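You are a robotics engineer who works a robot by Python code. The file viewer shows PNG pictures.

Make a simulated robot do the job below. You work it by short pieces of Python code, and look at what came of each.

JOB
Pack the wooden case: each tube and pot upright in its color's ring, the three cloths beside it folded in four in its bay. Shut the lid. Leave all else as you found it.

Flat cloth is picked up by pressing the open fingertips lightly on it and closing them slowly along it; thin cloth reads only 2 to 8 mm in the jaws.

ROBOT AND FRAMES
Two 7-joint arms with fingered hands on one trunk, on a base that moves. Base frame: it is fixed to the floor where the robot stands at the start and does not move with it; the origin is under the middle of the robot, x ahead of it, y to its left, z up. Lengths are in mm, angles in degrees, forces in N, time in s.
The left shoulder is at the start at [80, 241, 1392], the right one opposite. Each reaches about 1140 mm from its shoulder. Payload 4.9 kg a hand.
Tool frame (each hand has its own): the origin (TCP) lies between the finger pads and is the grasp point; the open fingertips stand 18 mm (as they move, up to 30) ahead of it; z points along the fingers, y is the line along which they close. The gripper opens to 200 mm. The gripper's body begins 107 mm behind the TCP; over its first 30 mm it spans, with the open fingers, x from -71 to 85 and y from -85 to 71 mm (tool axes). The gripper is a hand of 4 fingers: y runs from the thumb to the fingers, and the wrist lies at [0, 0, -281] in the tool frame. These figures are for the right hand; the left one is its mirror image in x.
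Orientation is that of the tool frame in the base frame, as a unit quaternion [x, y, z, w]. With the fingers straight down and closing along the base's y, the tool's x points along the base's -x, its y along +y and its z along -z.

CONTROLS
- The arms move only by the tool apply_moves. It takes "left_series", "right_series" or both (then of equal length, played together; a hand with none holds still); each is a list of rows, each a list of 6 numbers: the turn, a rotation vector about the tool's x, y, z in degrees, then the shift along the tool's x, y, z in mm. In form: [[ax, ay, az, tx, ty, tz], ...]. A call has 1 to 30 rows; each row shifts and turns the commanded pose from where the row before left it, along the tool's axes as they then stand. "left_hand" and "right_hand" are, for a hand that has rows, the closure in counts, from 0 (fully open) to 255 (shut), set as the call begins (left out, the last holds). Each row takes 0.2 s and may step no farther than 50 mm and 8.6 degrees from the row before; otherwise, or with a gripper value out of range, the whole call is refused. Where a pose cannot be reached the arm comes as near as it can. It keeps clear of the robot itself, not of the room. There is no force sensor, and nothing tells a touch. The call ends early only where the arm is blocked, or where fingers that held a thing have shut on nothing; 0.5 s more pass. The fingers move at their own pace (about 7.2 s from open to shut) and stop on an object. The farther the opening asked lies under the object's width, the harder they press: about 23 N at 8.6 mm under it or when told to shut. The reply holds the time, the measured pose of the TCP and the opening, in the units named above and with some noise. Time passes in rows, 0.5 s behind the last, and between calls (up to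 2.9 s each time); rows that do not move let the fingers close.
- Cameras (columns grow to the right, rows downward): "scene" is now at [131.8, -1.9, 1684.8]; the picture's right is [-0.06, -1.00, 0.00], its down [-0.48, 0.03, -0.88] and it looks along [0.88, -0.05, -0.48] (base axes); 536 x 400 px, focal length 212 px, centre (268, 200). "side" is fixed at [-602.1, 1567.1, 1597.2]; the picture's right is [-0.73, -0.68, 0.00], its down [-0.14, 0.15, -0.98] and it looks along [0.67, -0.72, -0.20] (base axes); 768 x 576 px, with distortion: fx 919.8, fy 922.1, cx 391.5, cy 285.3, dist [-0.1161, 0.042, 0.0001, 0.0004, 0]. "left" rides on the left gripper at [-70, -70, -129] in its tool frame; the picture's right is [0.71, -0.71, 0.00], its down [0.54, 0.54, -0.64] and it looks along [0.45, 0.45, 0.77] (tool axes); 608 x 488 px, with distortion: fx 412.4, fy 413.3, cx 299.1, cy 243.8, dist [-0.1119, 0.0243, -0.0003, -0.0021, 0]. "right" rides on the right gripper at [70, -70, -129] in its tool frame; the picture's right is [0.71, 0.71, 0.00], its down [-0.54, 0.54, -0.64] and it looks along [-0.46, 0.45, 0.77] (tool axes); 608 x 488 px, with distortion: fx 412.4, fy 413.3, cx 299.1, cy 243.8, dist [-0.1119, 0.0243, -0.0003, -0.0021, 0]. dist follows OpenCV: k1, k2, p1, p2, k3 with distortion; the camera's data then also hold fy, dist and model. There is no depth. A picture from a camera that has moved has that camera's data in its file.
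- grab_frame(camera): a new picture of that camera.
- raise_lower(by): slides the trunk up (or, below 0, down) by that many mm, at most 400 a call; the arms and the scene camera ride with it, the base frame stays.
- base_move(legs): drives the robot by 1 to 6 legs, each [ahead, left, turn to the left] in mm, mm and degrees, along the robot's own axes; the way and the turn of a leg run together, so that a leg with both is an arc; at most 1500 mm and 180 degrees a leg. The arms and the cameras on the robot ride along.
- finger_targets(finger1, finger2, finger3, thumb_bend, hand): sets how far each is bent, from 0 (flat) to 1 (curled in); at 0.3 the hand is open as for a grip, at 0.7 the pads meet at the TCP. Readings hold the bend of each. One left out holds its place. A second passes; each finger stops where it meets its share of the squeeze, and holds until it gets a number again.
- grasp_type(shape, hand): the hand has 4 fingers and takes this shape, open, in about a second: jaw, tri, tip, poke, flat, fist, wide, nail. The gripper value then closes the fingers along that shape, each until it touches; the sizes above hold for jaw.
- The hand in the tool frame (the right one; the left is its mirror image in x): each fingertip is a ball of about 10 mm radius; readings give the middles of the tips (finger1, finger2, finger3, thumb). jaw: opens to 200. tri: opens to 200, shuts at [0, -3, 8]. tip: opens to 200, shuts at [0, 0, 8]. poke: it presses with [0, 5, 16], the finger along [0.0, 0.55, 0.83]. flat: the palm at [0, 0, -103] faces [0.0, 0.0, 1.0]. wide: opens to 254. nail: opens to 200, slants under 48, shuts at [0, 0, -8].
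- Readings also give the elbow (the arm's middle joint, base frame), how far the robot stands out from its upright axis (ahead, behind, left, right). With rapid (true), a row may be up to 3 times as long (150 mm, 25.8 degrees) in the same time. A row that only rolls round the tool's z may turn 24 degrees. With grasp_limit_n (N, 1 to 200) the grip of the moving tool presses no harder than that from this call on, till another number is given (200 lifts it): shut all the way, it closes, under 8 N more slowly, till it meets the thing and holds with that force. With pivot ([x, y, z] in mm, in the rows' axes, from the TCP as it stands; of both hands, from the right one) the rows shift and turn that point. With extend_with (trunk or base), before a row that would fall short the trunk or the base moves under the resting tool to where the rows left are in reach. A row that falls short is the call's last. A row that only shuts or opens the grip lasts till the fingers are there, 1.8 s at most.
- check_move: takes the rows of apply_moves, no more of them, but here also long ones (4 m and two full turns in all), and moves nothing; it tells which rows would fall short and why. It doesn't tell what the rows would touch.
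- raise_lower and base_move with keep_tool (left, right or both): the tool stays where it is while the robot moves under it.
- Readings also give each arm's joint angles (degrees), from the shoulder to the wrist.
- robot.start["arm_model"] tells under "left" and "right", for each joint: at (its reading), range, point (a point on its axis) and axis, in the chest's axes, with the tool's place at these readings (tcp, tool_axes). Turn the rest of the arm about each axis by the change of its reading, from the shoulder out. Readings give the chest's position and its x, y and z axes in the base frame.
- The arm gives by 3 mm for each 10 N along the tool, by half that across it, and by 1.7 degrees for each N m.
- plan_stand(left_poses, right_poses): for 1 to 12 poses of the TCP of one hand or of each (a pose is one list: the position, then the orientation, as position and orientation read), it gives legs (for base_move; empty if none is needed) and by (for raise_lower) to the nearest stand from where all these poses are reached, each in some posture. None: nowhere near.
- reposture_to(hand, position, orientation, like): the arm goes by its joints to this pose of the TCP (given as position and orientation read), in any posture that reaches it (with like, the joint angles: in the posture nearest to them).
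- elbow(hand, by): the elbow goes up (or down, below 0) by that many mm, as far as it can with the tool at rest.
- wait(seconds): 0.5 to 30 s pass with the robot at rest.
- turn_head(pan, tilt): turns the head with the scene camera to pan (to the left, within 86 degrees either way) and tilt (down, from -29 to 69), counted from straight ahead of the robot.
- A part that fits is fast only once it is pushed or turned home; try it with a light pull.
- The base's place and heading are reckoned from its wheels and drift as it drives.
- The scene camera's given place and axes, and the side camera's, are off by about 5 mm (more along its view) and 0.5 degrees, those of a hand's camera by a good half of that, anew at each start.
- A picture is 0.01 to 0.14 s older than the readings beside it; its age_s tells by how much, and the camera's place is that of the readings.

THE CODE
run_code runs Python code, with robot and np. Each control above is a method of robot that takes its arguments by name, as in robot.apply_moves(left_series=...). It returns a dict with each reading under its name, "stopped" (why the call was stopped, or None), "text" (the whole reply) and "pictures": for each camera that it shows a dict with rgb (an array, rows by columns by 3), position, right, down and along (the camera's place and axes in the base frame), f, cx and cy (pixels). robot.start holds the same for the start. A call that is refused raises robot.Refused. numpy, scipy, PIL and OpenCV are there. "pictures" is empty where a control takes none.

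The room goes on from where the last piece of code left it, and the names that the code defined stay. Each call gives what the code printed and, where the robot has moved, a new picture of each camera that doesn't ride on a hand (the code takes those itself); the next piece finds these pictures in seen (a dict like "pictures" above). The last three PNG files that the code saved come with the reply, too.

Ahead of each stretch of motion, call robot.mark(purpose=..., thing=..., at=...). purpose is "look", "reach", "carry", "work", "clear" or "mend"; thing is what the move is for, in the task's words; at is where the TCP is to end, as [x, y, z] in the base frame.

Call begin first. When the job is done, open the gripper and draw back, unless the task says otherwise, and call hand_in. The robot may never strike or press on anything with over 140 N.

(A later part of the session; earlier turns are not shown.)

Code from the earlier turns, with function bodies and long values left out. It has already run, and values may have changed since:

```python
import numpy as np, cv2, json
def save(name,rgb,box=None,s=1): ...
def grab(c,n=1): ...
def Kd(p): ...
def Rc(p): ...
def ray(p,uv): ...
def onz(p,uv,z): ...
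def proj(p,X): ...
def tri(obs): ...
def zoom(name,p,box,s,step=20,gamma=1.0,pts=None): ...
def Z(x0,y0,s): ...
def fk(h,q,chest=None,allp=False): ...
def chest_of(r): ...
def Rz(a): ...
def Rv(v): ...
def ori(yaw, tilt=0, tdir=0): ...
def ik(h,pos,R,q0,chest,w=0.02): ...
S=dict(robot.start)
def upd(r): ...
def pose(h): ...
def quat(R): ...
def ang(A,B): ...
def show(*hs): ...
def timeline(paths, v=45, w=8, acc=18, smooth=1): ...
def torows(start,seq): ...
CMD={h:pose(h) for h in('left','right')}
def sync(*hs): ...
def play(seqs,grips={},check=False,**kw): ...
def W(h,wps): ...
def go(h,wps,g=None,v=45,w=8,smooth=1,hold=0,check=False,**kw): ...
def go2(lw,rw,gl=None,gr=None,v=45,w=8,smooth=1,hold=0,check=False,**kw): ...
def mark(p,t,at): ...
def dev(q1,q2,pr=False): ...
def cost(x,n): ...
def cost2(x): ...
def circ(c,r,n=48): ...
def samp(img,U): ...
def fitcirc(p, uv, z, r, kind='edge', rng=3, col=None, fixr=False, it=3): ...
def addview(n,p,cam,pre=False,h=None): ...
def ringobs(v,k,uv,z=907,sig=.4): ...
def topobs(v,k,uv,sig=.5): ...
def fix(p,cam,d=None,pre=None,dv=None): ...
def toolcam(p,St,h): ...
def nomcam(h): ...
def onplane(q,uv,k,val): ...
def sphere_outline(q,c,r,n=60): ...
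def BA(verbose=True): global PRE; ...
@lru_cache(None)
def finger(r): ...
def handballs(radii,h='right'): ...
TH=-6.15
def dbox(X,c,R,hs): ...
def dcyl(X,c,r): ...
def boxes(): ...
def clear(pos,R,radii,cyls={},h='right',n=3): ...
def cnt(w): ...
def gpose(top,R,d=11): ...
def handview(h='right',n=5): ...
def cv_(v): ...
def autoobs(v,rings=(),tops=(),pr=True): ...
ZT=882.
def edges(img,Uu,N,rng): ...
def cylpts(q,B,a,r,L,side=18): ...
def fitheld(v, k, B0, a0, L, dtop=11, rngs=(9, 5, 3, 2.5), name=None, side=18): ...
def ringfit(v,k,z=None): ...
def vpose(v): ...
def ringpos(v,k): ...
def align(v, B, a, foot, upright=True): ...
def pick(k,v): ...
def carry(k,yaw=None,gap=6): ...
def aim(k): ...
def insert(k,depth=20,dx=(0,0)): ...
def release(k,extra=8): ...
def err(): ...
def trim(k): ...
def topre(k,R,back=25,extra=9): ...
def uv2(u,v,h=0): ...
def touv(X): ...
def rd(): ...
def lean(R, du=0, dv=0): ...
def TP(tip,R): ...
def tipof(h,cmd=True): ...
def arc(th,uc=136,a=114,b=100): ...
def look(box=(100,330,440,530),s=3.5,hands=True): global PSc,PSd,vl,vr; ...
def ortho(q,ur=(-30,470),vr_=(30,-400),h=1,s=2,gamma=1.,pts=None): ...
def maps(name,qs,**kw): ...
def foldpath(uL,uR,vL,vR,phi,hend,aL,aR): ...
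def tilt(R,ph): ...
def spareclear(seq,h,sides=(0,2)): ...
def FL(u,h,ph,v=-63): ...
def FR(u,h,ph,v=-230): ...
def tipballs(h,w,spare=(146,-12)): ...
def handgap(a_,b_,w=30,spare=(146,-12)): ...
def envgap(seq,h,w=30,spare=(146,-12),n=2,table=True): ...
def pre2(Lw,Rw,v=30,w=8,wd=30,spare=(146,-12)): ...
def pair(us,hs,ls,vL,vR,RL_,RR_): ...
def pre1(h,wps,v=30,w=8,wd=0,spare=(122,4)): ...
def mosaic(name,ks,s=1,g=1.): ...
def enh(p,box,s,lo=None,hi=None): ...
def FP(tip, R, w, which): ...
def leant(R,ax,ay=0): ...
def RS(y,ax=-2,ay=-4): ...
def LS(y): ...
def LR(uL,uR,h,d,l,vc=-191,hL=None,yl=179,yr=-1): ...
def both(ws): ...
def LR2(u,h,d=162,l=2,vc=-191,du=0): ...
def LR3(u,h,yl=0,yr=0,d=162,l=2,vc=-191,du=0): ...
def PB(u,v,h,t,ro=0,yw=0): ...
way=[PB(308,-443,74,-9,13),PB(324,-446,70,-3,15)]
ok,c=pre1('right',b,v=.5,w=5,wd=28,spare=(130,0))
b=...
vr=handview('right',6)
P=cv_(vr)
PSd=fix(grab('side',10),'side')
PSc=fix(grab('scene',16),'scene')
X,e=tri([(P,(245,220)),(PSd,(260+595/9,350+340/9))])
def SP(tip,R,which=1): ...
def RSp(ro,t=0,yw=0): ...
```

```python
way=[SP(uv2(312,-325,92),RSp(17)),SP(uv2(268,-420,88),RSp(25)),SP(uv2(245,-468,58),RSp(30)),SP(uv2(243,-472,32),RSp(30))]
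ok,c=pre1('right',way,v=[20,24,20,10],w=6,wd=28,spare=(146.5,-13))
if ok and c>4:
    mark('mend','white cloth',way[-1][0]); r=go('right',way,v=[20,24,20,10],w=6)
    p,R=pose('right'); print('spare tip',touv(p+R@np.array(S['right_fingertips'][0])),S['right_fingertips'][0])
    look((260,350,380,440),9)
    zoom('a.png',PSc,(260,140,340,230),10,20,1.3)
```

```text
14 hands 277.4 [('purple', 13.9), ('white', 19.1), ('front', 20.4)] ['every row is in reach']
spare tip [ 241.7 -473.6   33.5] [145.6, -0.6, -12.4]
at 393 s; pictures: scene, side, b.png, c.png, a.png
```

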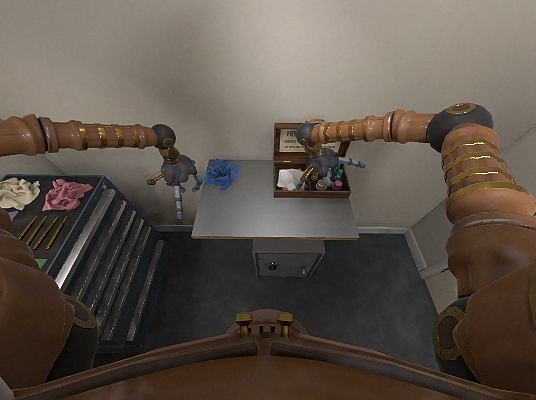

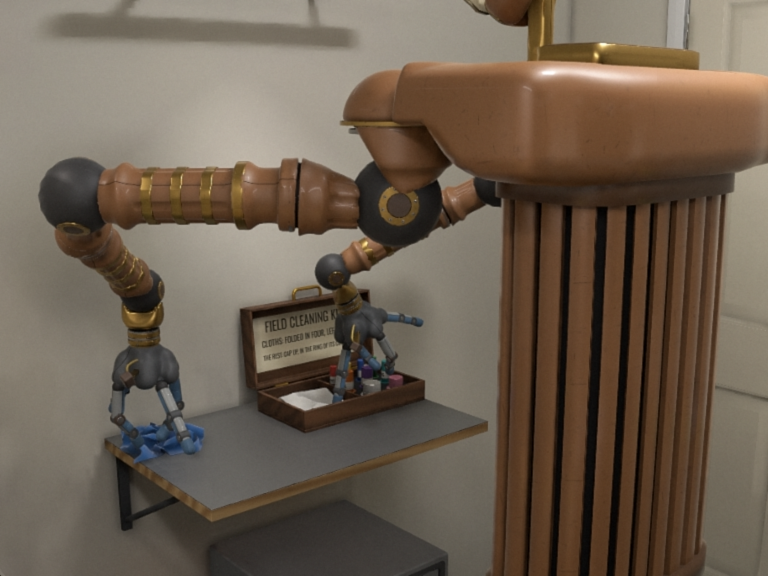

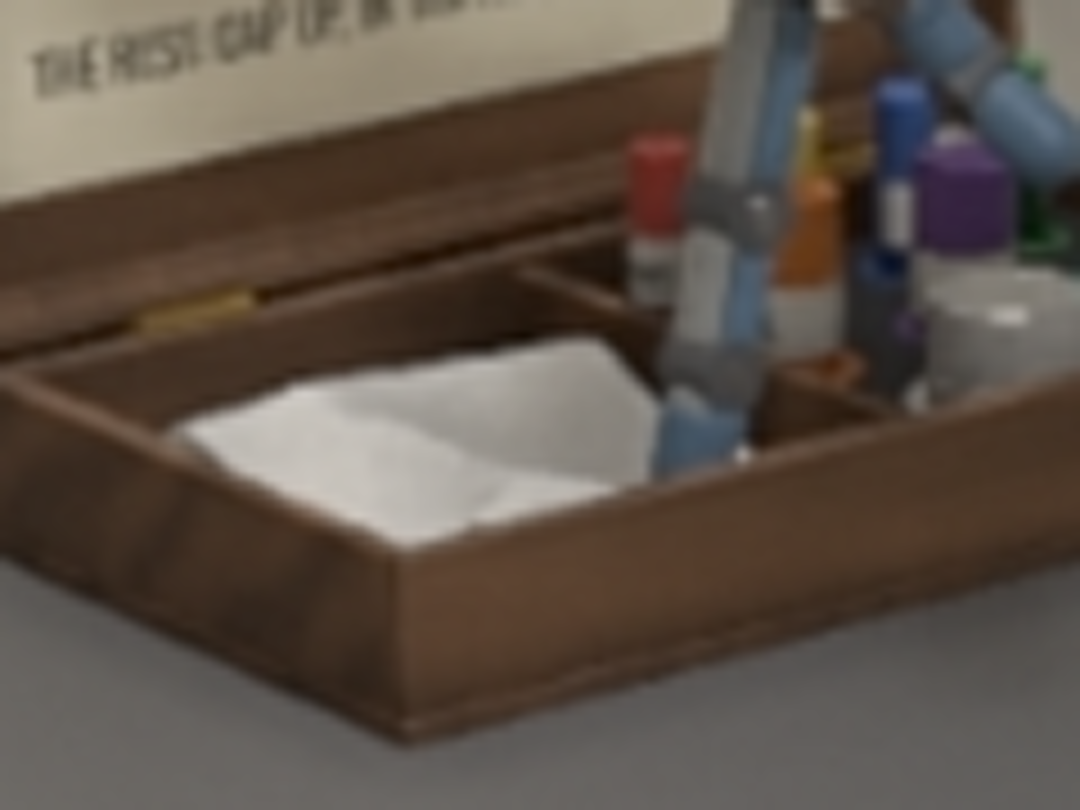

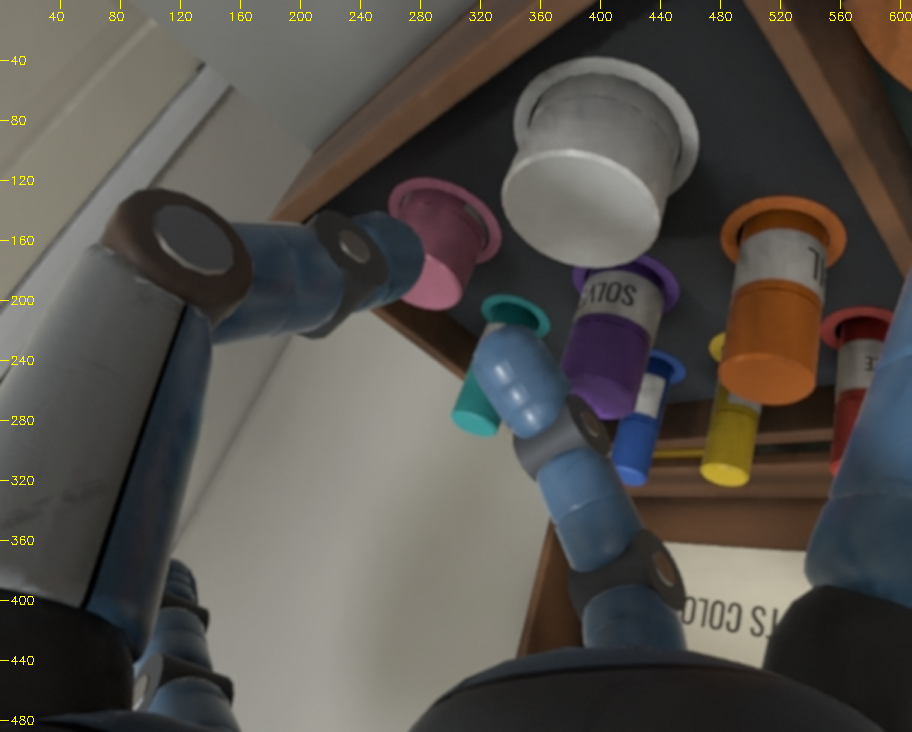

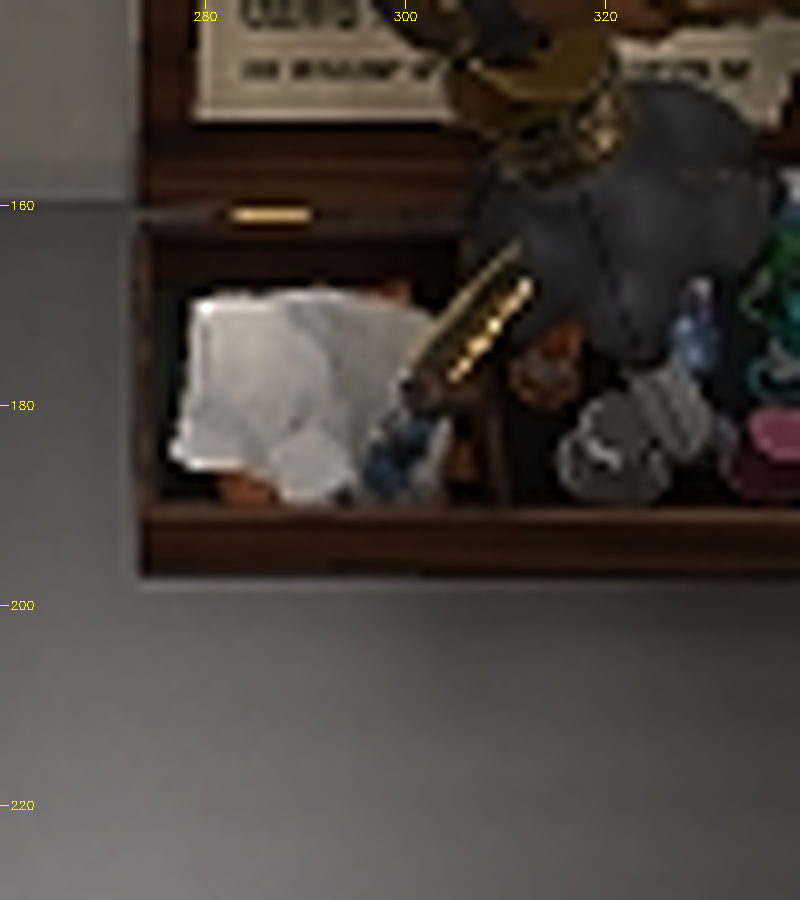

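```python
way=[SP(uv2(244,-458,29.5),RSp(30)),SP(uv2(245,-412,29.5),RSp(30))]
ok,c=pre1('right',way,v=9,w=6,wd=28,spare=(146.5,-13))
if ok and c>4:
    mark('work','white cloth',way[-1][0]); r=go('right',way,v=9,w=6)
    p,R=pose('right'); print('spare tip',touv(p+R@np.array(S['right_fingertips'][0])),S['right_fingertips'][0])
    look((260,350,380,440),9)
    PSc=fix(grab('scene',16),'scene'); zoom('a.png',PSc,(265,155,325,200),14,20,1.3)
```

```text
8 hands 322.0 [('orange', 9.5), ('purple', 14.3), ('white', 14.5)] ['every row is in reach']
spare tip [ 243.9 -413.4   30.2] [145.6, -0.6, -12.4]
at 395 s; pictures: scene, side, b.png, c.png, a.png
```

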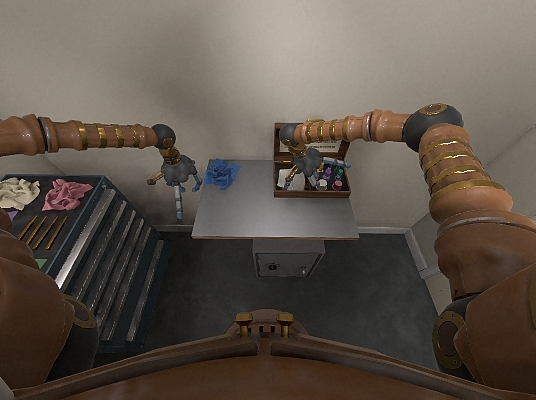

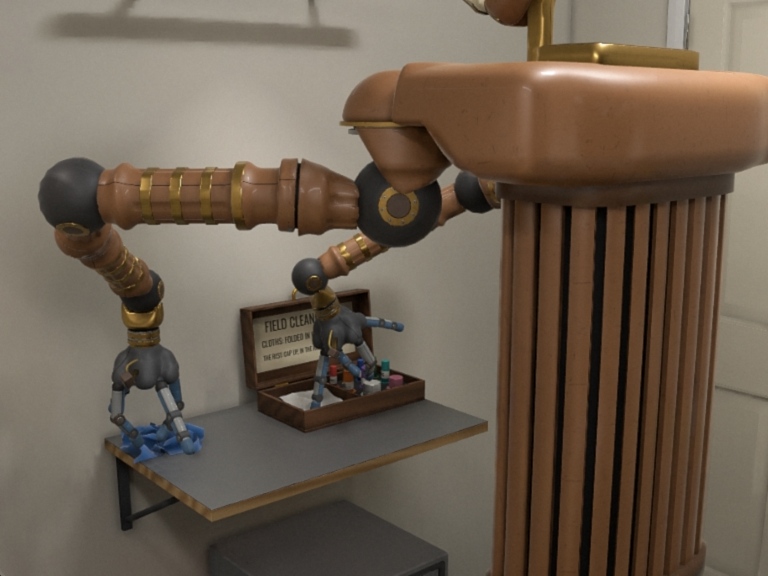

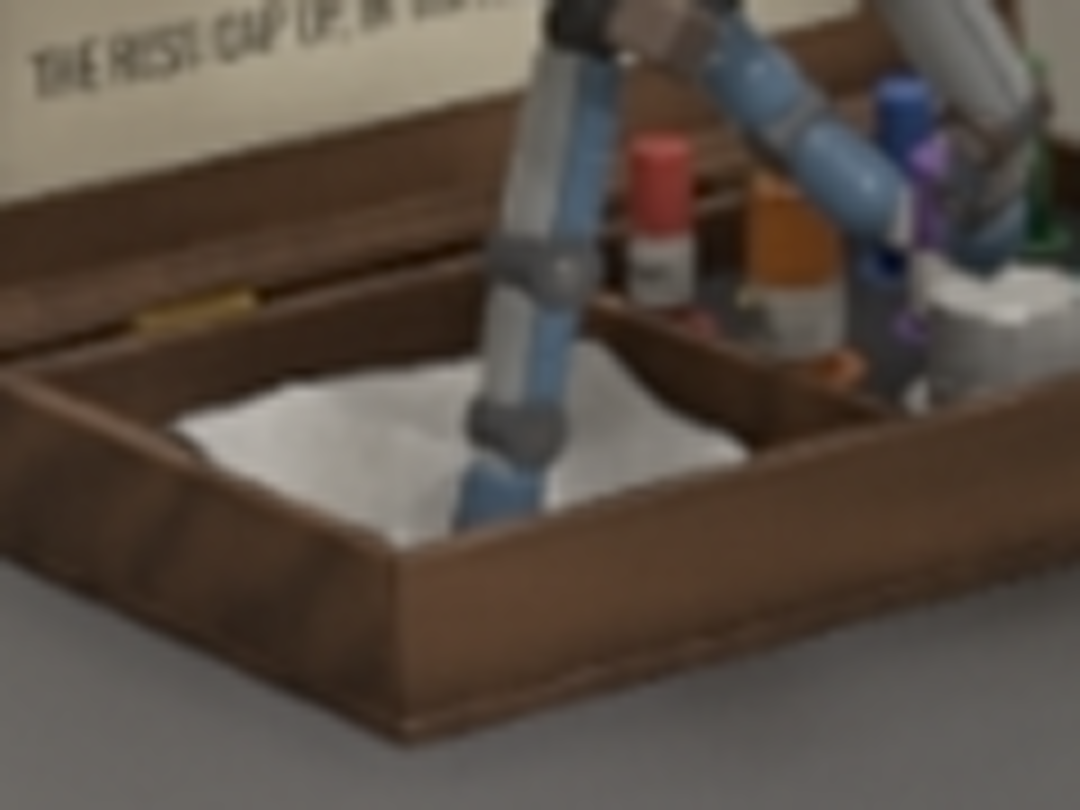

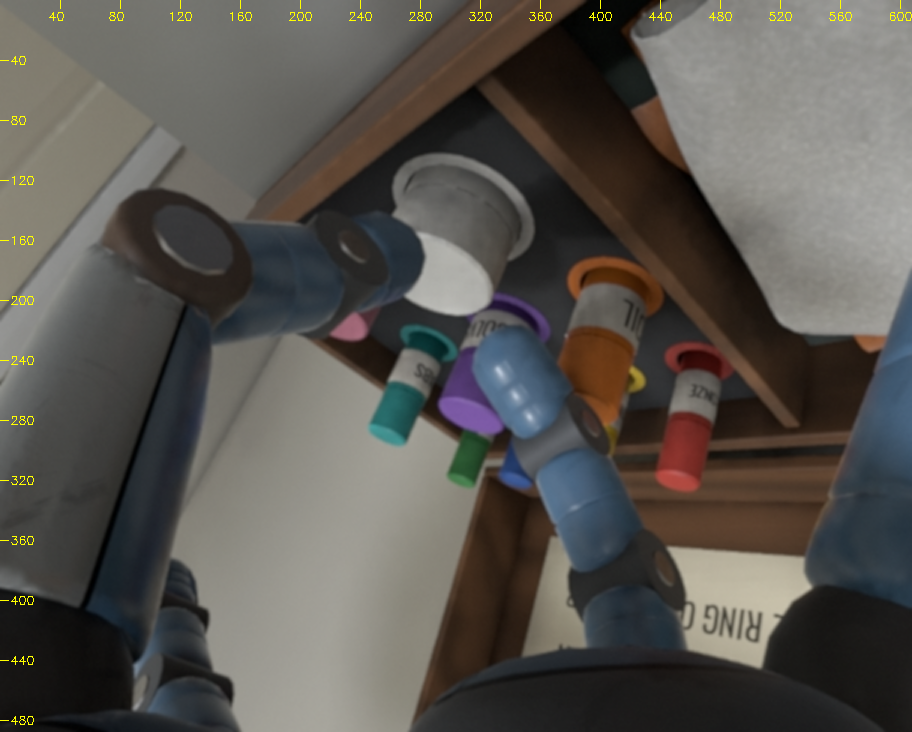

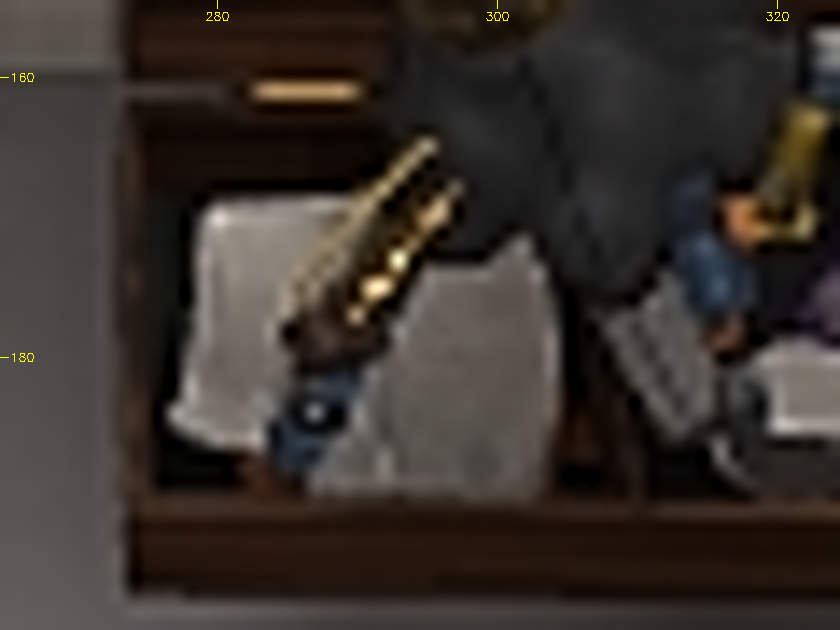

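```python
way=[SP(uv2(243,-408,58),RSp(28)),SP(uv2(238,-365,86),RSp(20)),SP(uv2(232,-315,100),RSp(10))]
ok,c=pre1('right',way,v=18,w=6,wd=28,spare=(146.5,-13))
if ok and c>4:
    mark('clear','white cloth',way[-1][0]); r=go('right',way,v=18,w=6)
    look((260,350,380,440),9,hands=False); vr=handview('right',6); P=cv_(vr)
    PSc=fix(grab('scene',12),'scene'); maps('a.png',[PSc,P],ur=(190,400),vr_=(-340,-550),h=24,s=3.2,gamma=1.6)
    b=(160,0,608,330); zoom('c.png',enh(P,b,1),b,2.4,20,1.8)
```

```text
8 hands 259.5 [('orange', 17.5), ('front', 21.3), ('left', 22.4)] ['every row is in reach']
at 397 s; pictures: scene, side, b.png, a.png, c.png
```

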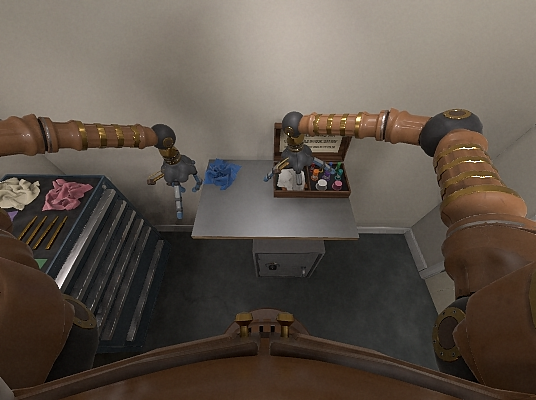

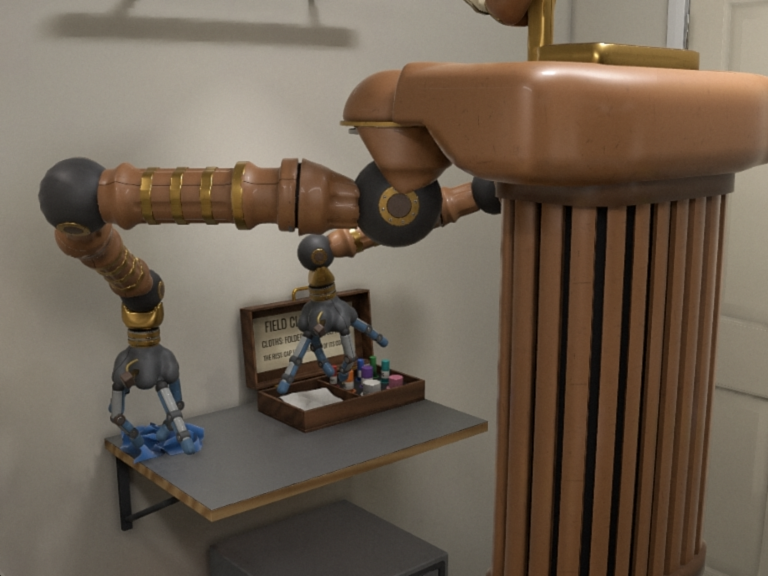

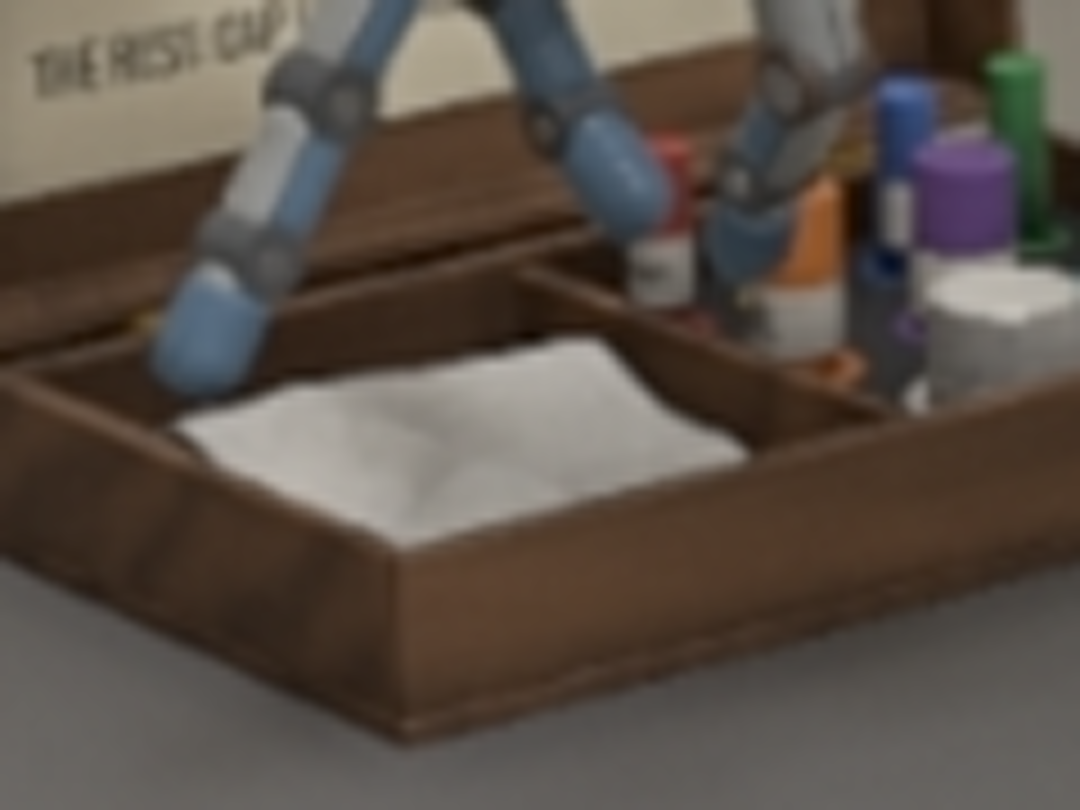

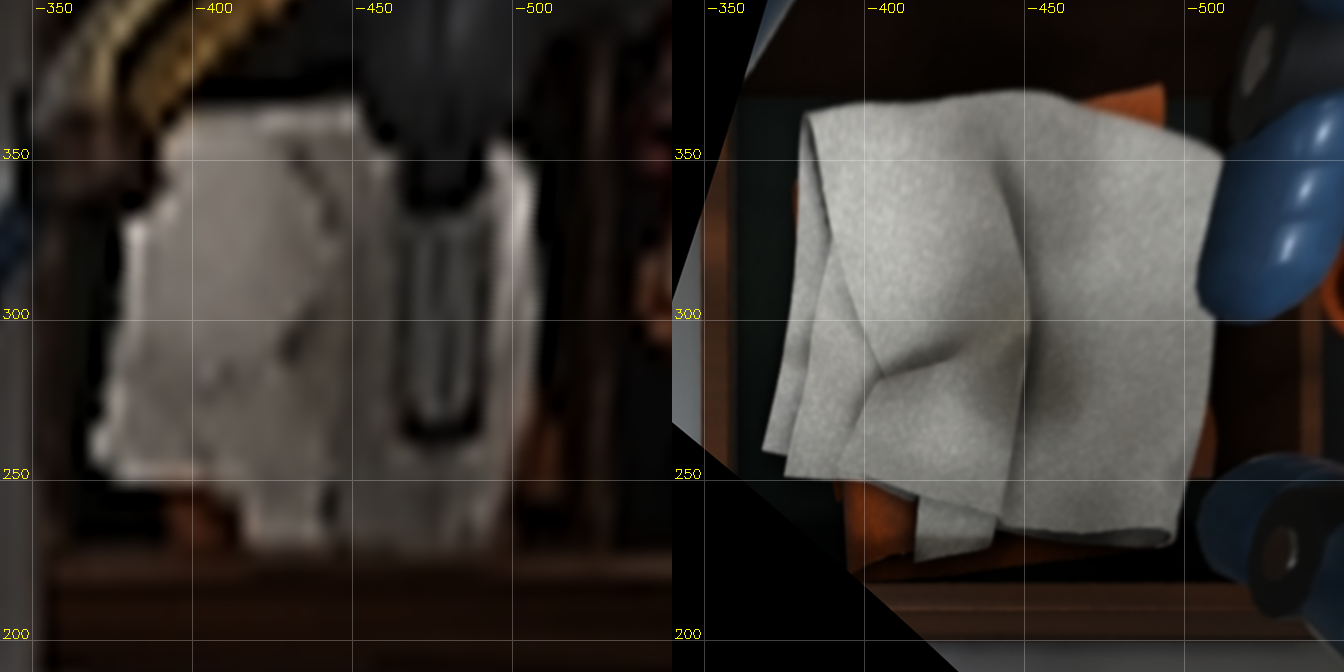

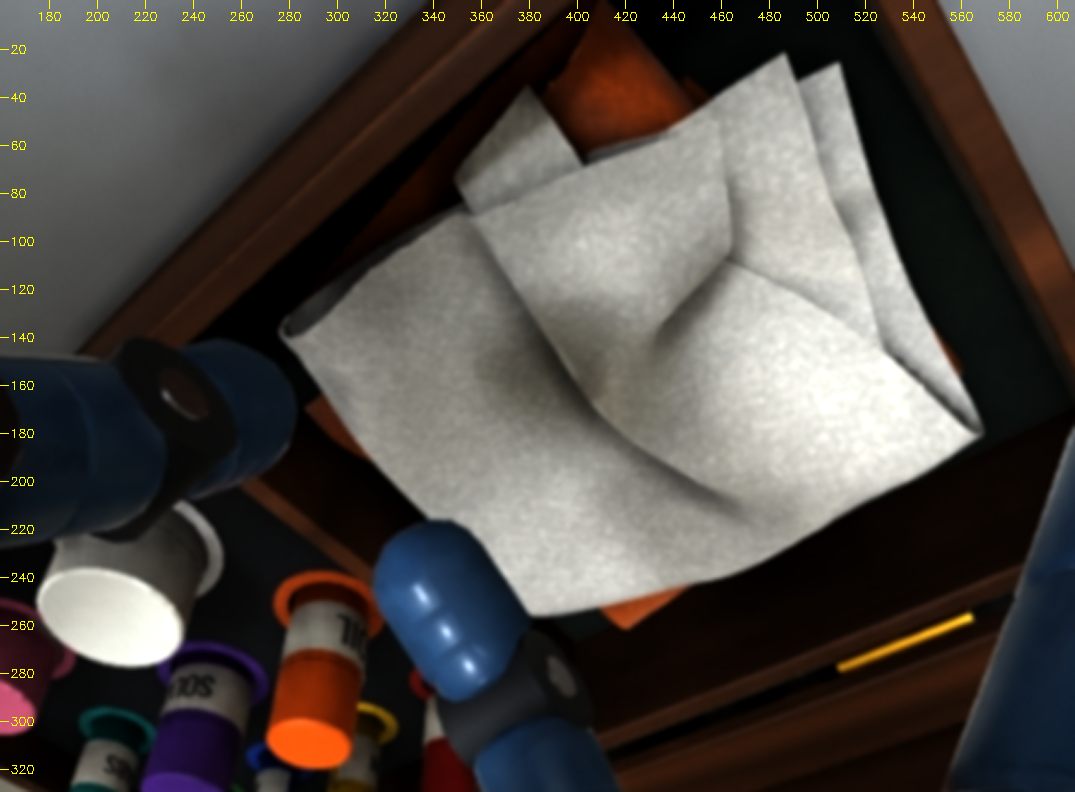

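```python
way=[SP(uv2(234,-385,88),RSp(21)),SP(uv2(233,-445,56),RSp(30)),SP(uv2(233,-453,27),RSp(31)),SP(uv2(233,-440,25.5),RSp(31)),SP(uv2(236,-396,25.5),RSp(31)),SP(uv2(236,-393,56),RSp(28)),SP(uv2(234,-355,86),RSp(19)),SP(uv2(232,-315,100),RSp(10))]
vv=[22,22,12,7,9,14,20,20]
ok,c=pre1('right',way,v=vv,w=6,wd=28,spare=(146.5,-13))
if ok and c>4:
    mark('mend','white cloth',way[4][0]); r=go('right',way,v=vv,w=6)
    look((260,350,380,440),9,hands=False); vr=handview('right',6); P=cv_(vr)
    PSc=fix(grab('scene',12),'scene'); maps('a.png',[PSc,P],ur=(190,400),vr_=(-340,-550),h=24,s=3.2,gamma=1.6)
    b=(160,0,608,330); zoom('c.png',enh(P,b,1),b,2.4,20,1.8)
```

```text
21 hands 259.5 [('front', 10.4), ('white', 12.9), ('orange', 14.7)] ['every row is in reach']
at 402 s; pictures: scene, side, b.png, a.png, c.png
```

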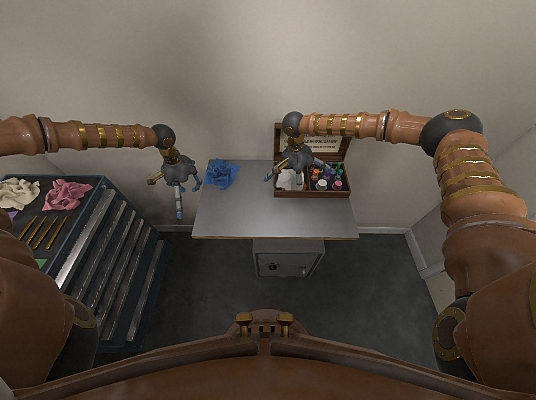

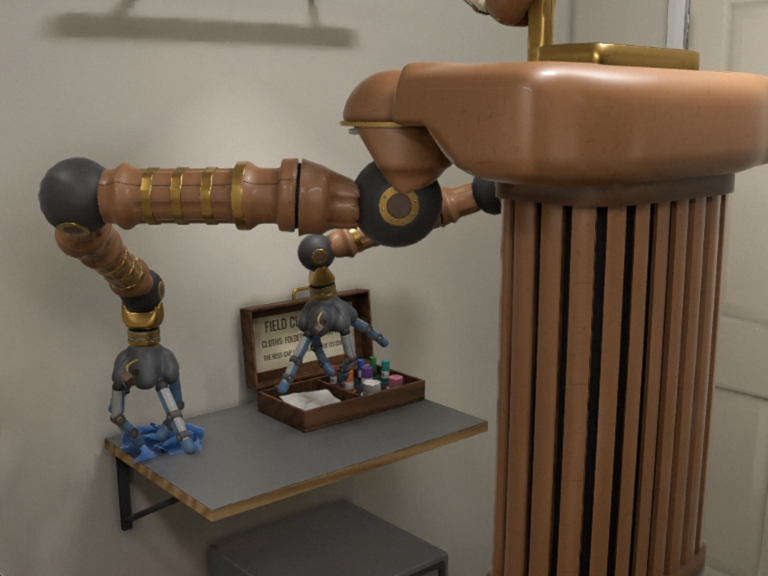

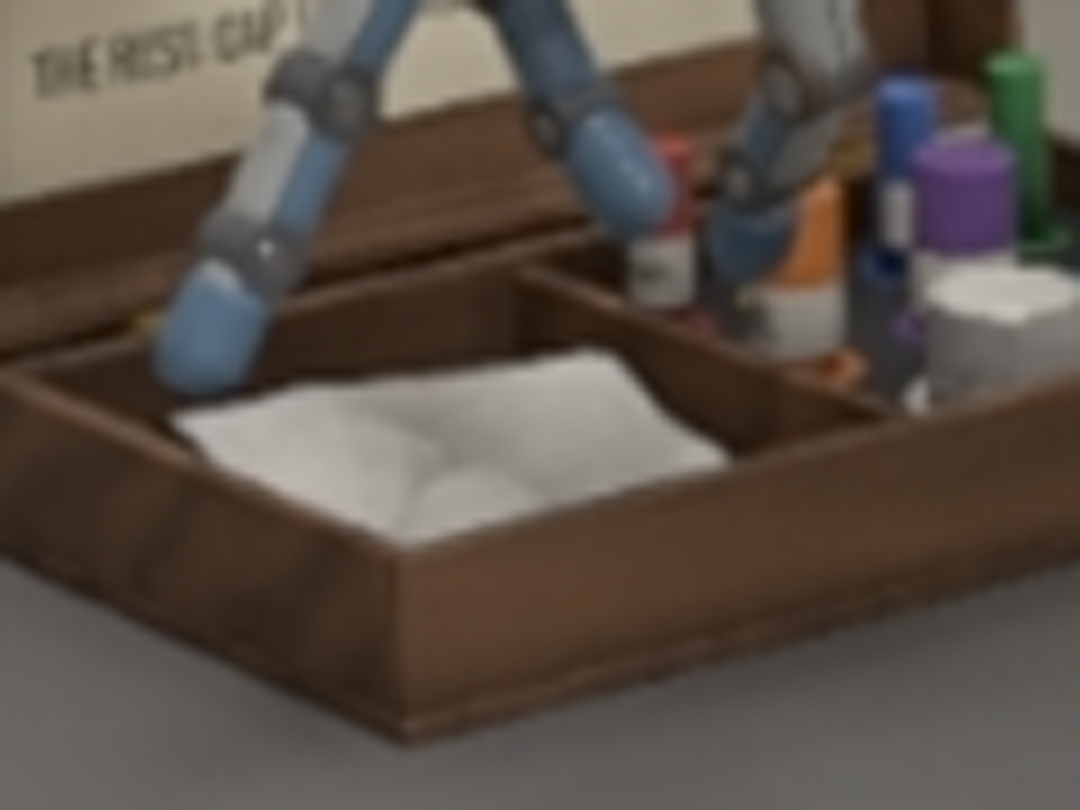

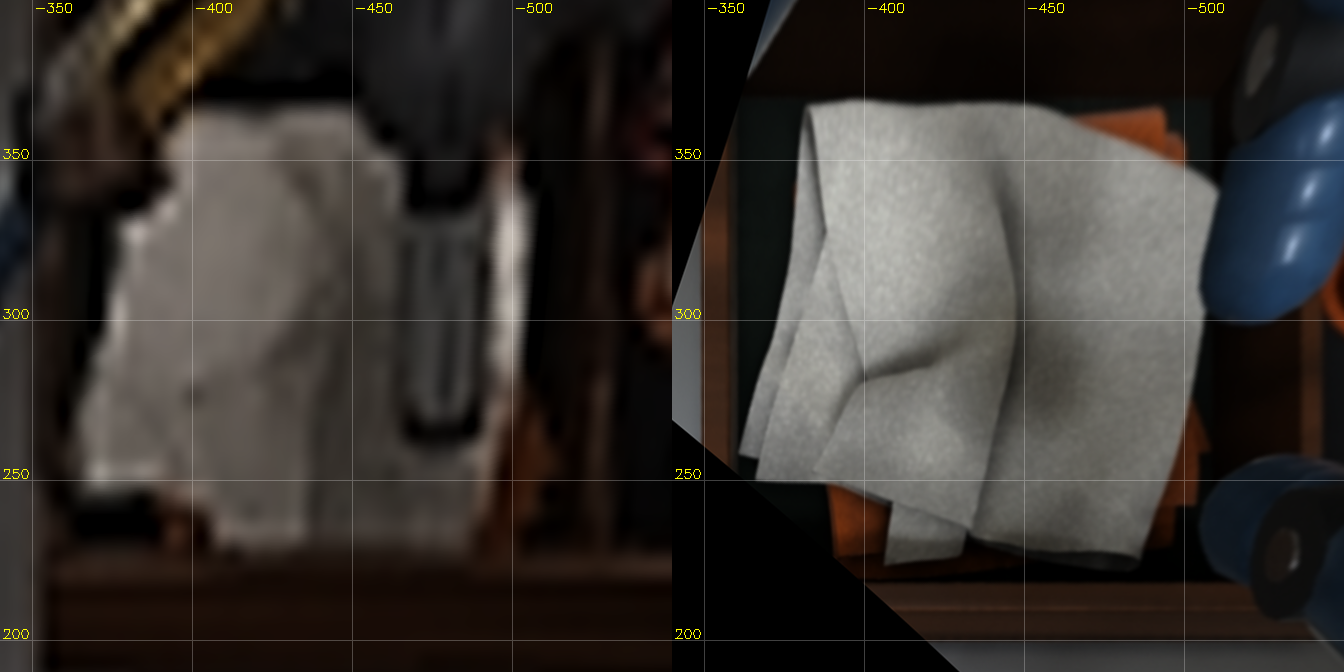

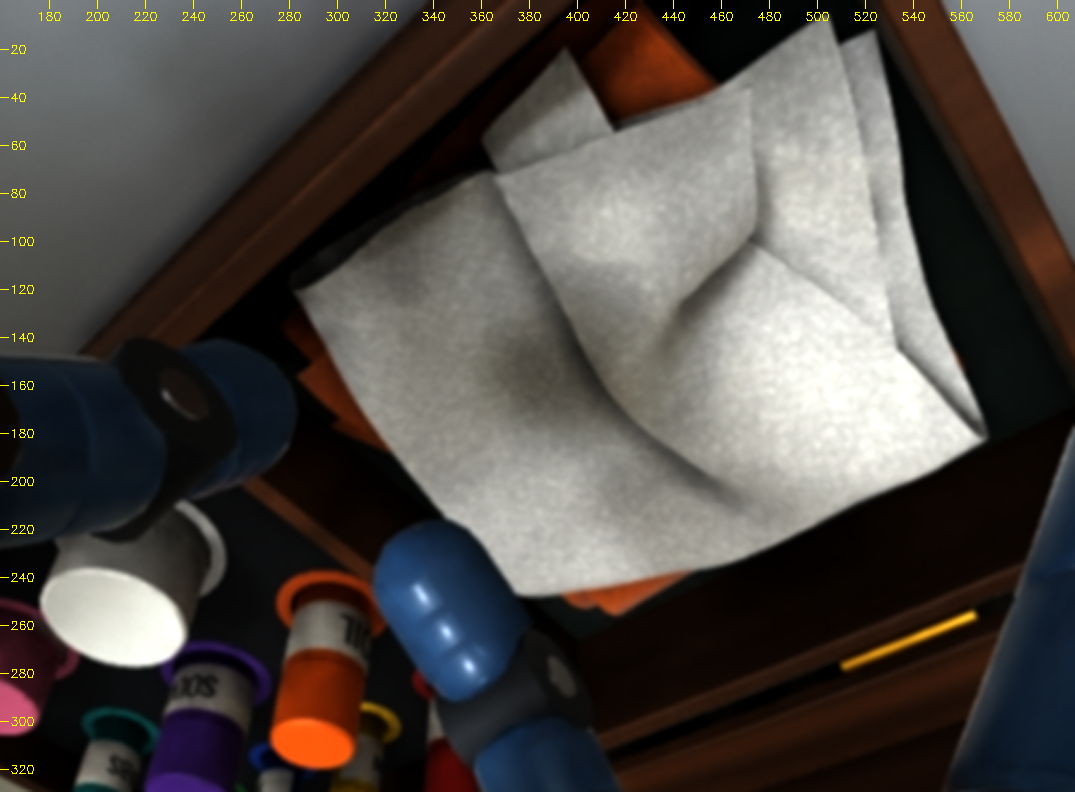

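```python
def RB0(t=9,yw=-8,ro=0): return lean(tilt(ori(TH+yw),t),0,ro)
for w_,f2,u_,t,yw in [(27,-422,232,9,-8),(45,-404,232,9,-8),(55,-394,233,9,-8),(55,-394,233,7,-8),(55,-394,233,9,0)]:
    ps=FP(uv2(u_,f2,21),RB0(t,yw),w_,1); p,R=ps
    print(w_,[touv(p+R@np.array(x)).round(0).tolist() for x in ([0,-(w_/2+9.3),7.4],[146,0,-13],[-146,0,-13])],envgap([ps],'right',w_,(146.5,-13),4))
```

```text
27 [[226.0, -467.0, 20.0], [83.0, -424.0, 18.0], [368.0, -465.0, 63.0]] [('front', -5.1), ('shelf', 7.5), ('back', 8.9), ('lidbot', 14.8)]
45 [[223.0, -467.0, 20.0], [82.0, -415.0, 18.0], [367.0, -456.0, 63.0]] [('front', -7.4), ('left', 4.7), ('shelf', 7.3), ('back', 9.6)]
55 [[223.0, -467.0, 19.0], [82.0, -410.0, 18.0], [368.0, -451.0, 63.0]] [('front', -7.8), ('left', -3.5), ('shelf', 7.2), ('back', 9.3)]
55 [[223.0, -467.0, 20.0], [82.0, -410.0, 23.0], [369.0, -451.0, 58.0]] [('front', -6.8), ('left', -3.5), ('back', 5.2), ('shelf', 10.1)]
55 [[233.0, -468.0, 21.0], [86.0, -431.0, 18.0], [374.0, -431.0, 64.0]] [('left', -3.8), ('front', 5.8), ('back', 6.1), ('shelf', 7.7)]
at 402 s; pictures: none, as the robot has not moved
```

```python
Rq=RB0(9,5)
way=[TP(uv2(226,-452,118),lean(tilt(ori(TH-60),4),0,5)),TP(uv2(226,-448,112),RB0(8,-15)),FP(uv2(232,-424,70),Rq,27,1),FP(uv2(233,-424,34),Rq,27,1),FP(uv2(233,-424,20.5),Rq,27,1)]
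vv=[20,20,20,14,6]
ok,c=pre1('right',way,v=vv,w=8,wd=27,spare=(146.5,-13))
if ok and c>4:
    mark('mend','white cloth',way[-1][0]); r=go('right',way,v=vv,w=8); rd()
    look((260,350,380,440),9,hands=False); vr=handview('right',4); P=cv_(vr); zoom('c.png',P,(0,0,608,488),1.7,40,1.3)
```

```text
18 hands 253.7 [('front', 3.3), ('back', 5.2), ('shelf', 7.6)] ['every row is in reach']
at 402 s; pictures: scene, side
```

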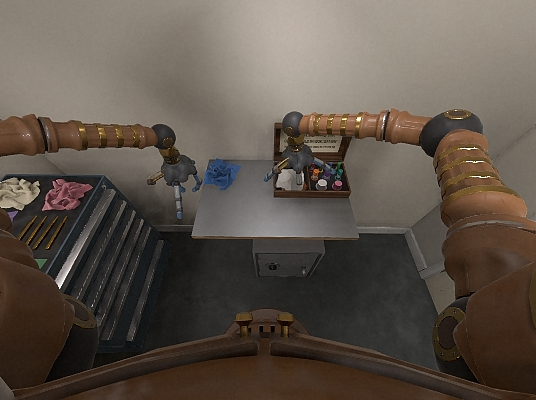

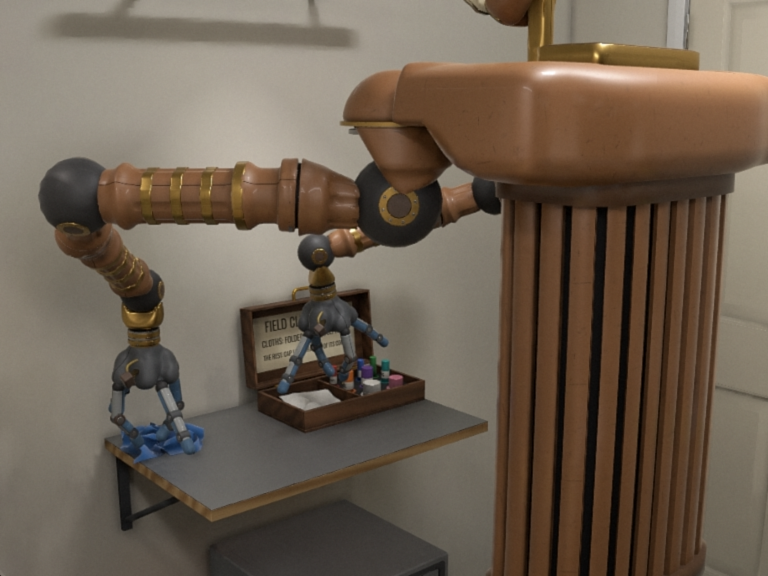

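```python
way=[TP(uv2(226,-452,118),lean(tilt(ori(TH-60),4),0,5)),TP(uv2(228,-448,112),RB0(8,-15)),FP(uv2(234,-424,70),Rq,27,1),FP(uv2(234.5,-424,34),Rq,27,1),FP(uv2(234.5,-424,20.5),Rq,27,1)]
ok,c=pre1('right',way,v=vv,w=8,wd=27,spare=(146.5,-13))
if ok and c>4:
    mark('mend','white cloth',way[-1][0]); r=go('right',way,v=vv,w=8); rd()
    look((260,350,380,440),9,hands=False); vr=handview('right',4); P=cv_(vr); zoom('c.png',P,(0,0,608,488),1.7,40,1.3)
```

```text
18 hands 253.7 [('back', 4.6), ('front', 4.8), ('lidbot', 6.5)] ['every row is in reach']
left uv [179.1  25.8  92.7] dz -0.3 w 25.9 tips [ 0.2 22.1  8.4] [ -0.1 -23.1   9.6] low [74.3 73.1] t 405.6
right uv [ 234.3 -447.3   29.5] dz 1.4 w 28.1 tips [ 0.2 20.9  7. ] [  0.9 -21.7   6.7] low [12.1 13.2] t 405.6
at 406 s; pictures: scene, side, b.png, c.png
```

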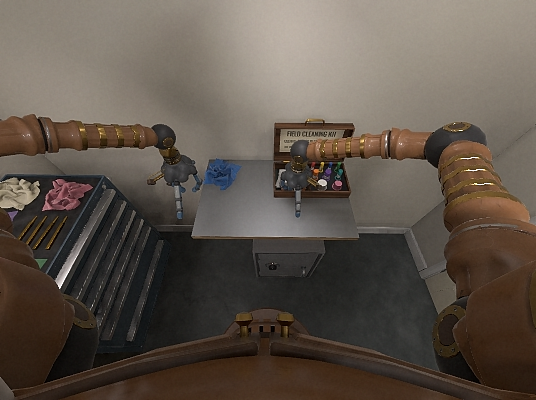

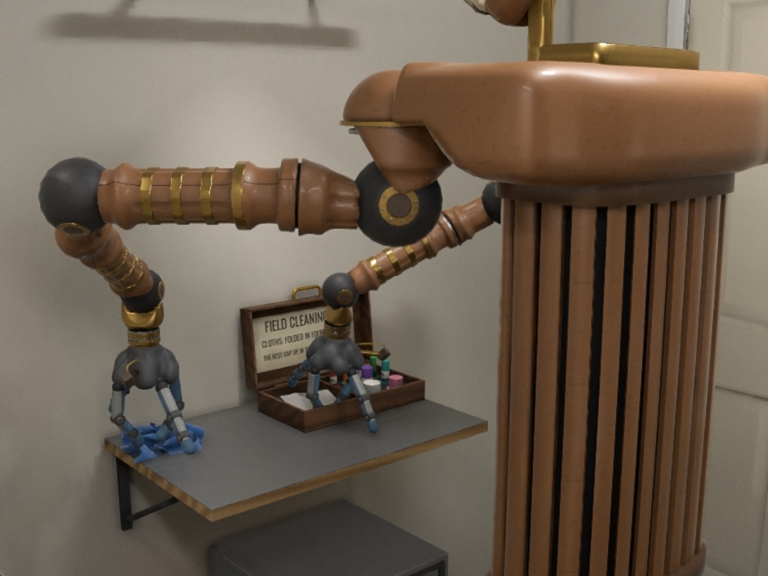

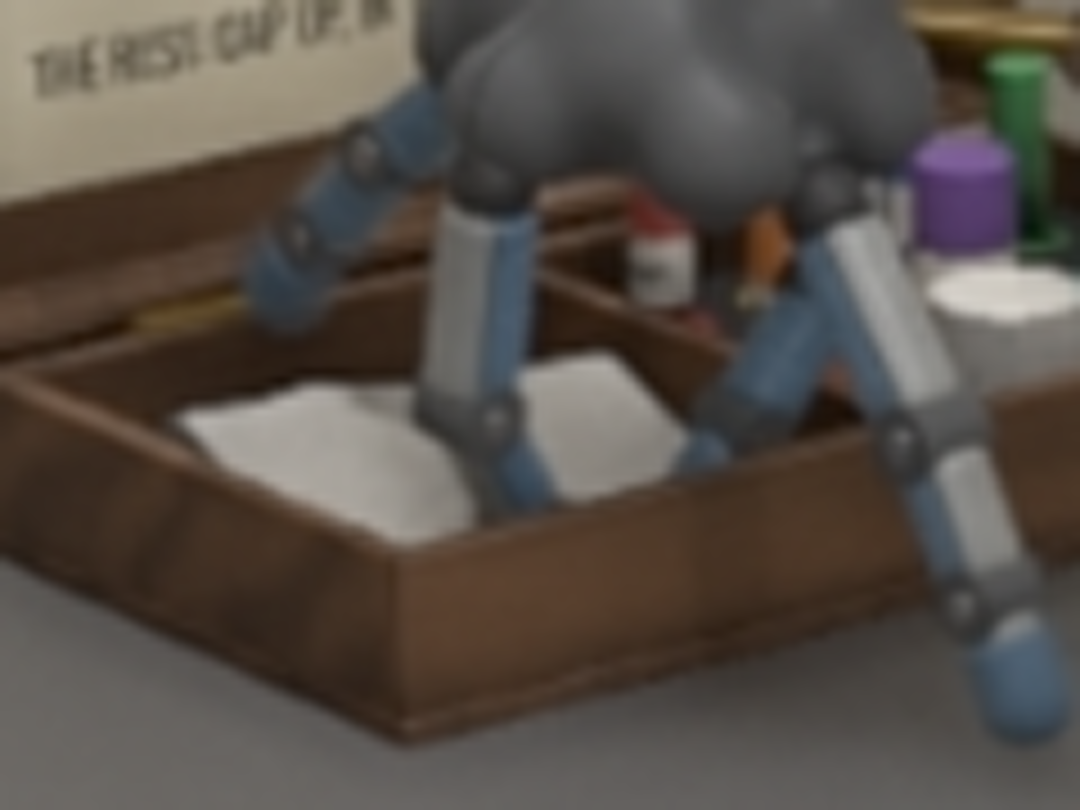

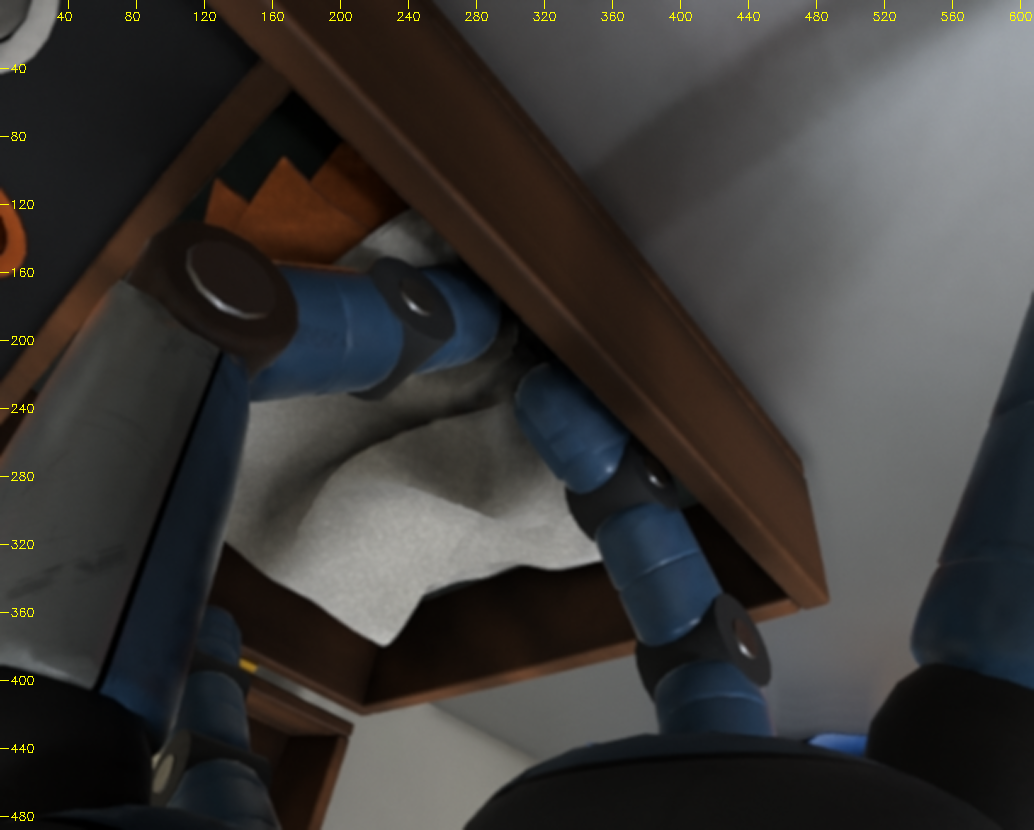

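```python
p0,R0_=CMD['right']
w1=[(p0+R0_[:,1]*10.5+np.array([0,0,.5]),R0_)]
print(envgap(w1,'right',48,(146.5,-13),3))
mark('work','white cloth',w1[-1][0]); r=go('right',w1,g=cnt(48),v=2.7,hold=1); rd()
v1=handview('right',2)
if not r['stopped']:
    way=[(w1[0][0]+np.array([0,0,22.]),R0_),TP(uv2(228,-430,85),RB0(6,3)),TP(uv2(215,-385,115),RB0(0,0))]
    ok,c=pre1('right',way,v=[10,20,22],w=8,wd=48,spare=(146.5,-13))
    if ok and c>2.5:
        mark('clear','white cloth',way[-1][0]); r=go('right',way,v=[10,20,22]); rd()
look((260,350,380,440),9,hands=False); vr=handview('right',4); P=cv_(vr); mosaic('c.png',[v1,vr],1,1.3)
PSc=fix(grab('scene',12),'scene'); maps('a.png',[PSc,P],ur=(190,400),vr_=(-340,-550),h=24,s=3.2,gamma=1.6)
```

```text
[('front', 3.3), ('left', 3.5), ('back', 5.3)]
left uv [179.3  25.8  92.7] dz -0.3 w 25.9 tips [ 0.2 22.1  8.4] [ -0.1 -23.1   9.6] low [74.3 73.1] t 407.6
right uv [ 233.8 -436.9   28.7] dz 0.2 w 45.6 tips [ 0.1 23.6  3.8] [  0.2 -26.1   4.7] low [14.5 14.6] t 407.6
8 hands 245.3 [('front', 4.2), ('left', 5.6), ('lidbot', 9.0)] ['every row is in reach']
left uv [179.3  25.4  93. ] dz 0.0 w 25.9 tips [ 0.2 22.1  8.4] [ -0.1 -23.1   9.6] low [74.6 73.4] t 410.3
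right uv [ 214.  -385.7  122.8] dz -0.2 w 47.5 tips [ 0.5 33.7  7.9] [  0.4 -33.7   7.9] low [104.8 105. ] t 410.3
at 410 s; pictures: scene, side, b.png, c.png, a.png
```

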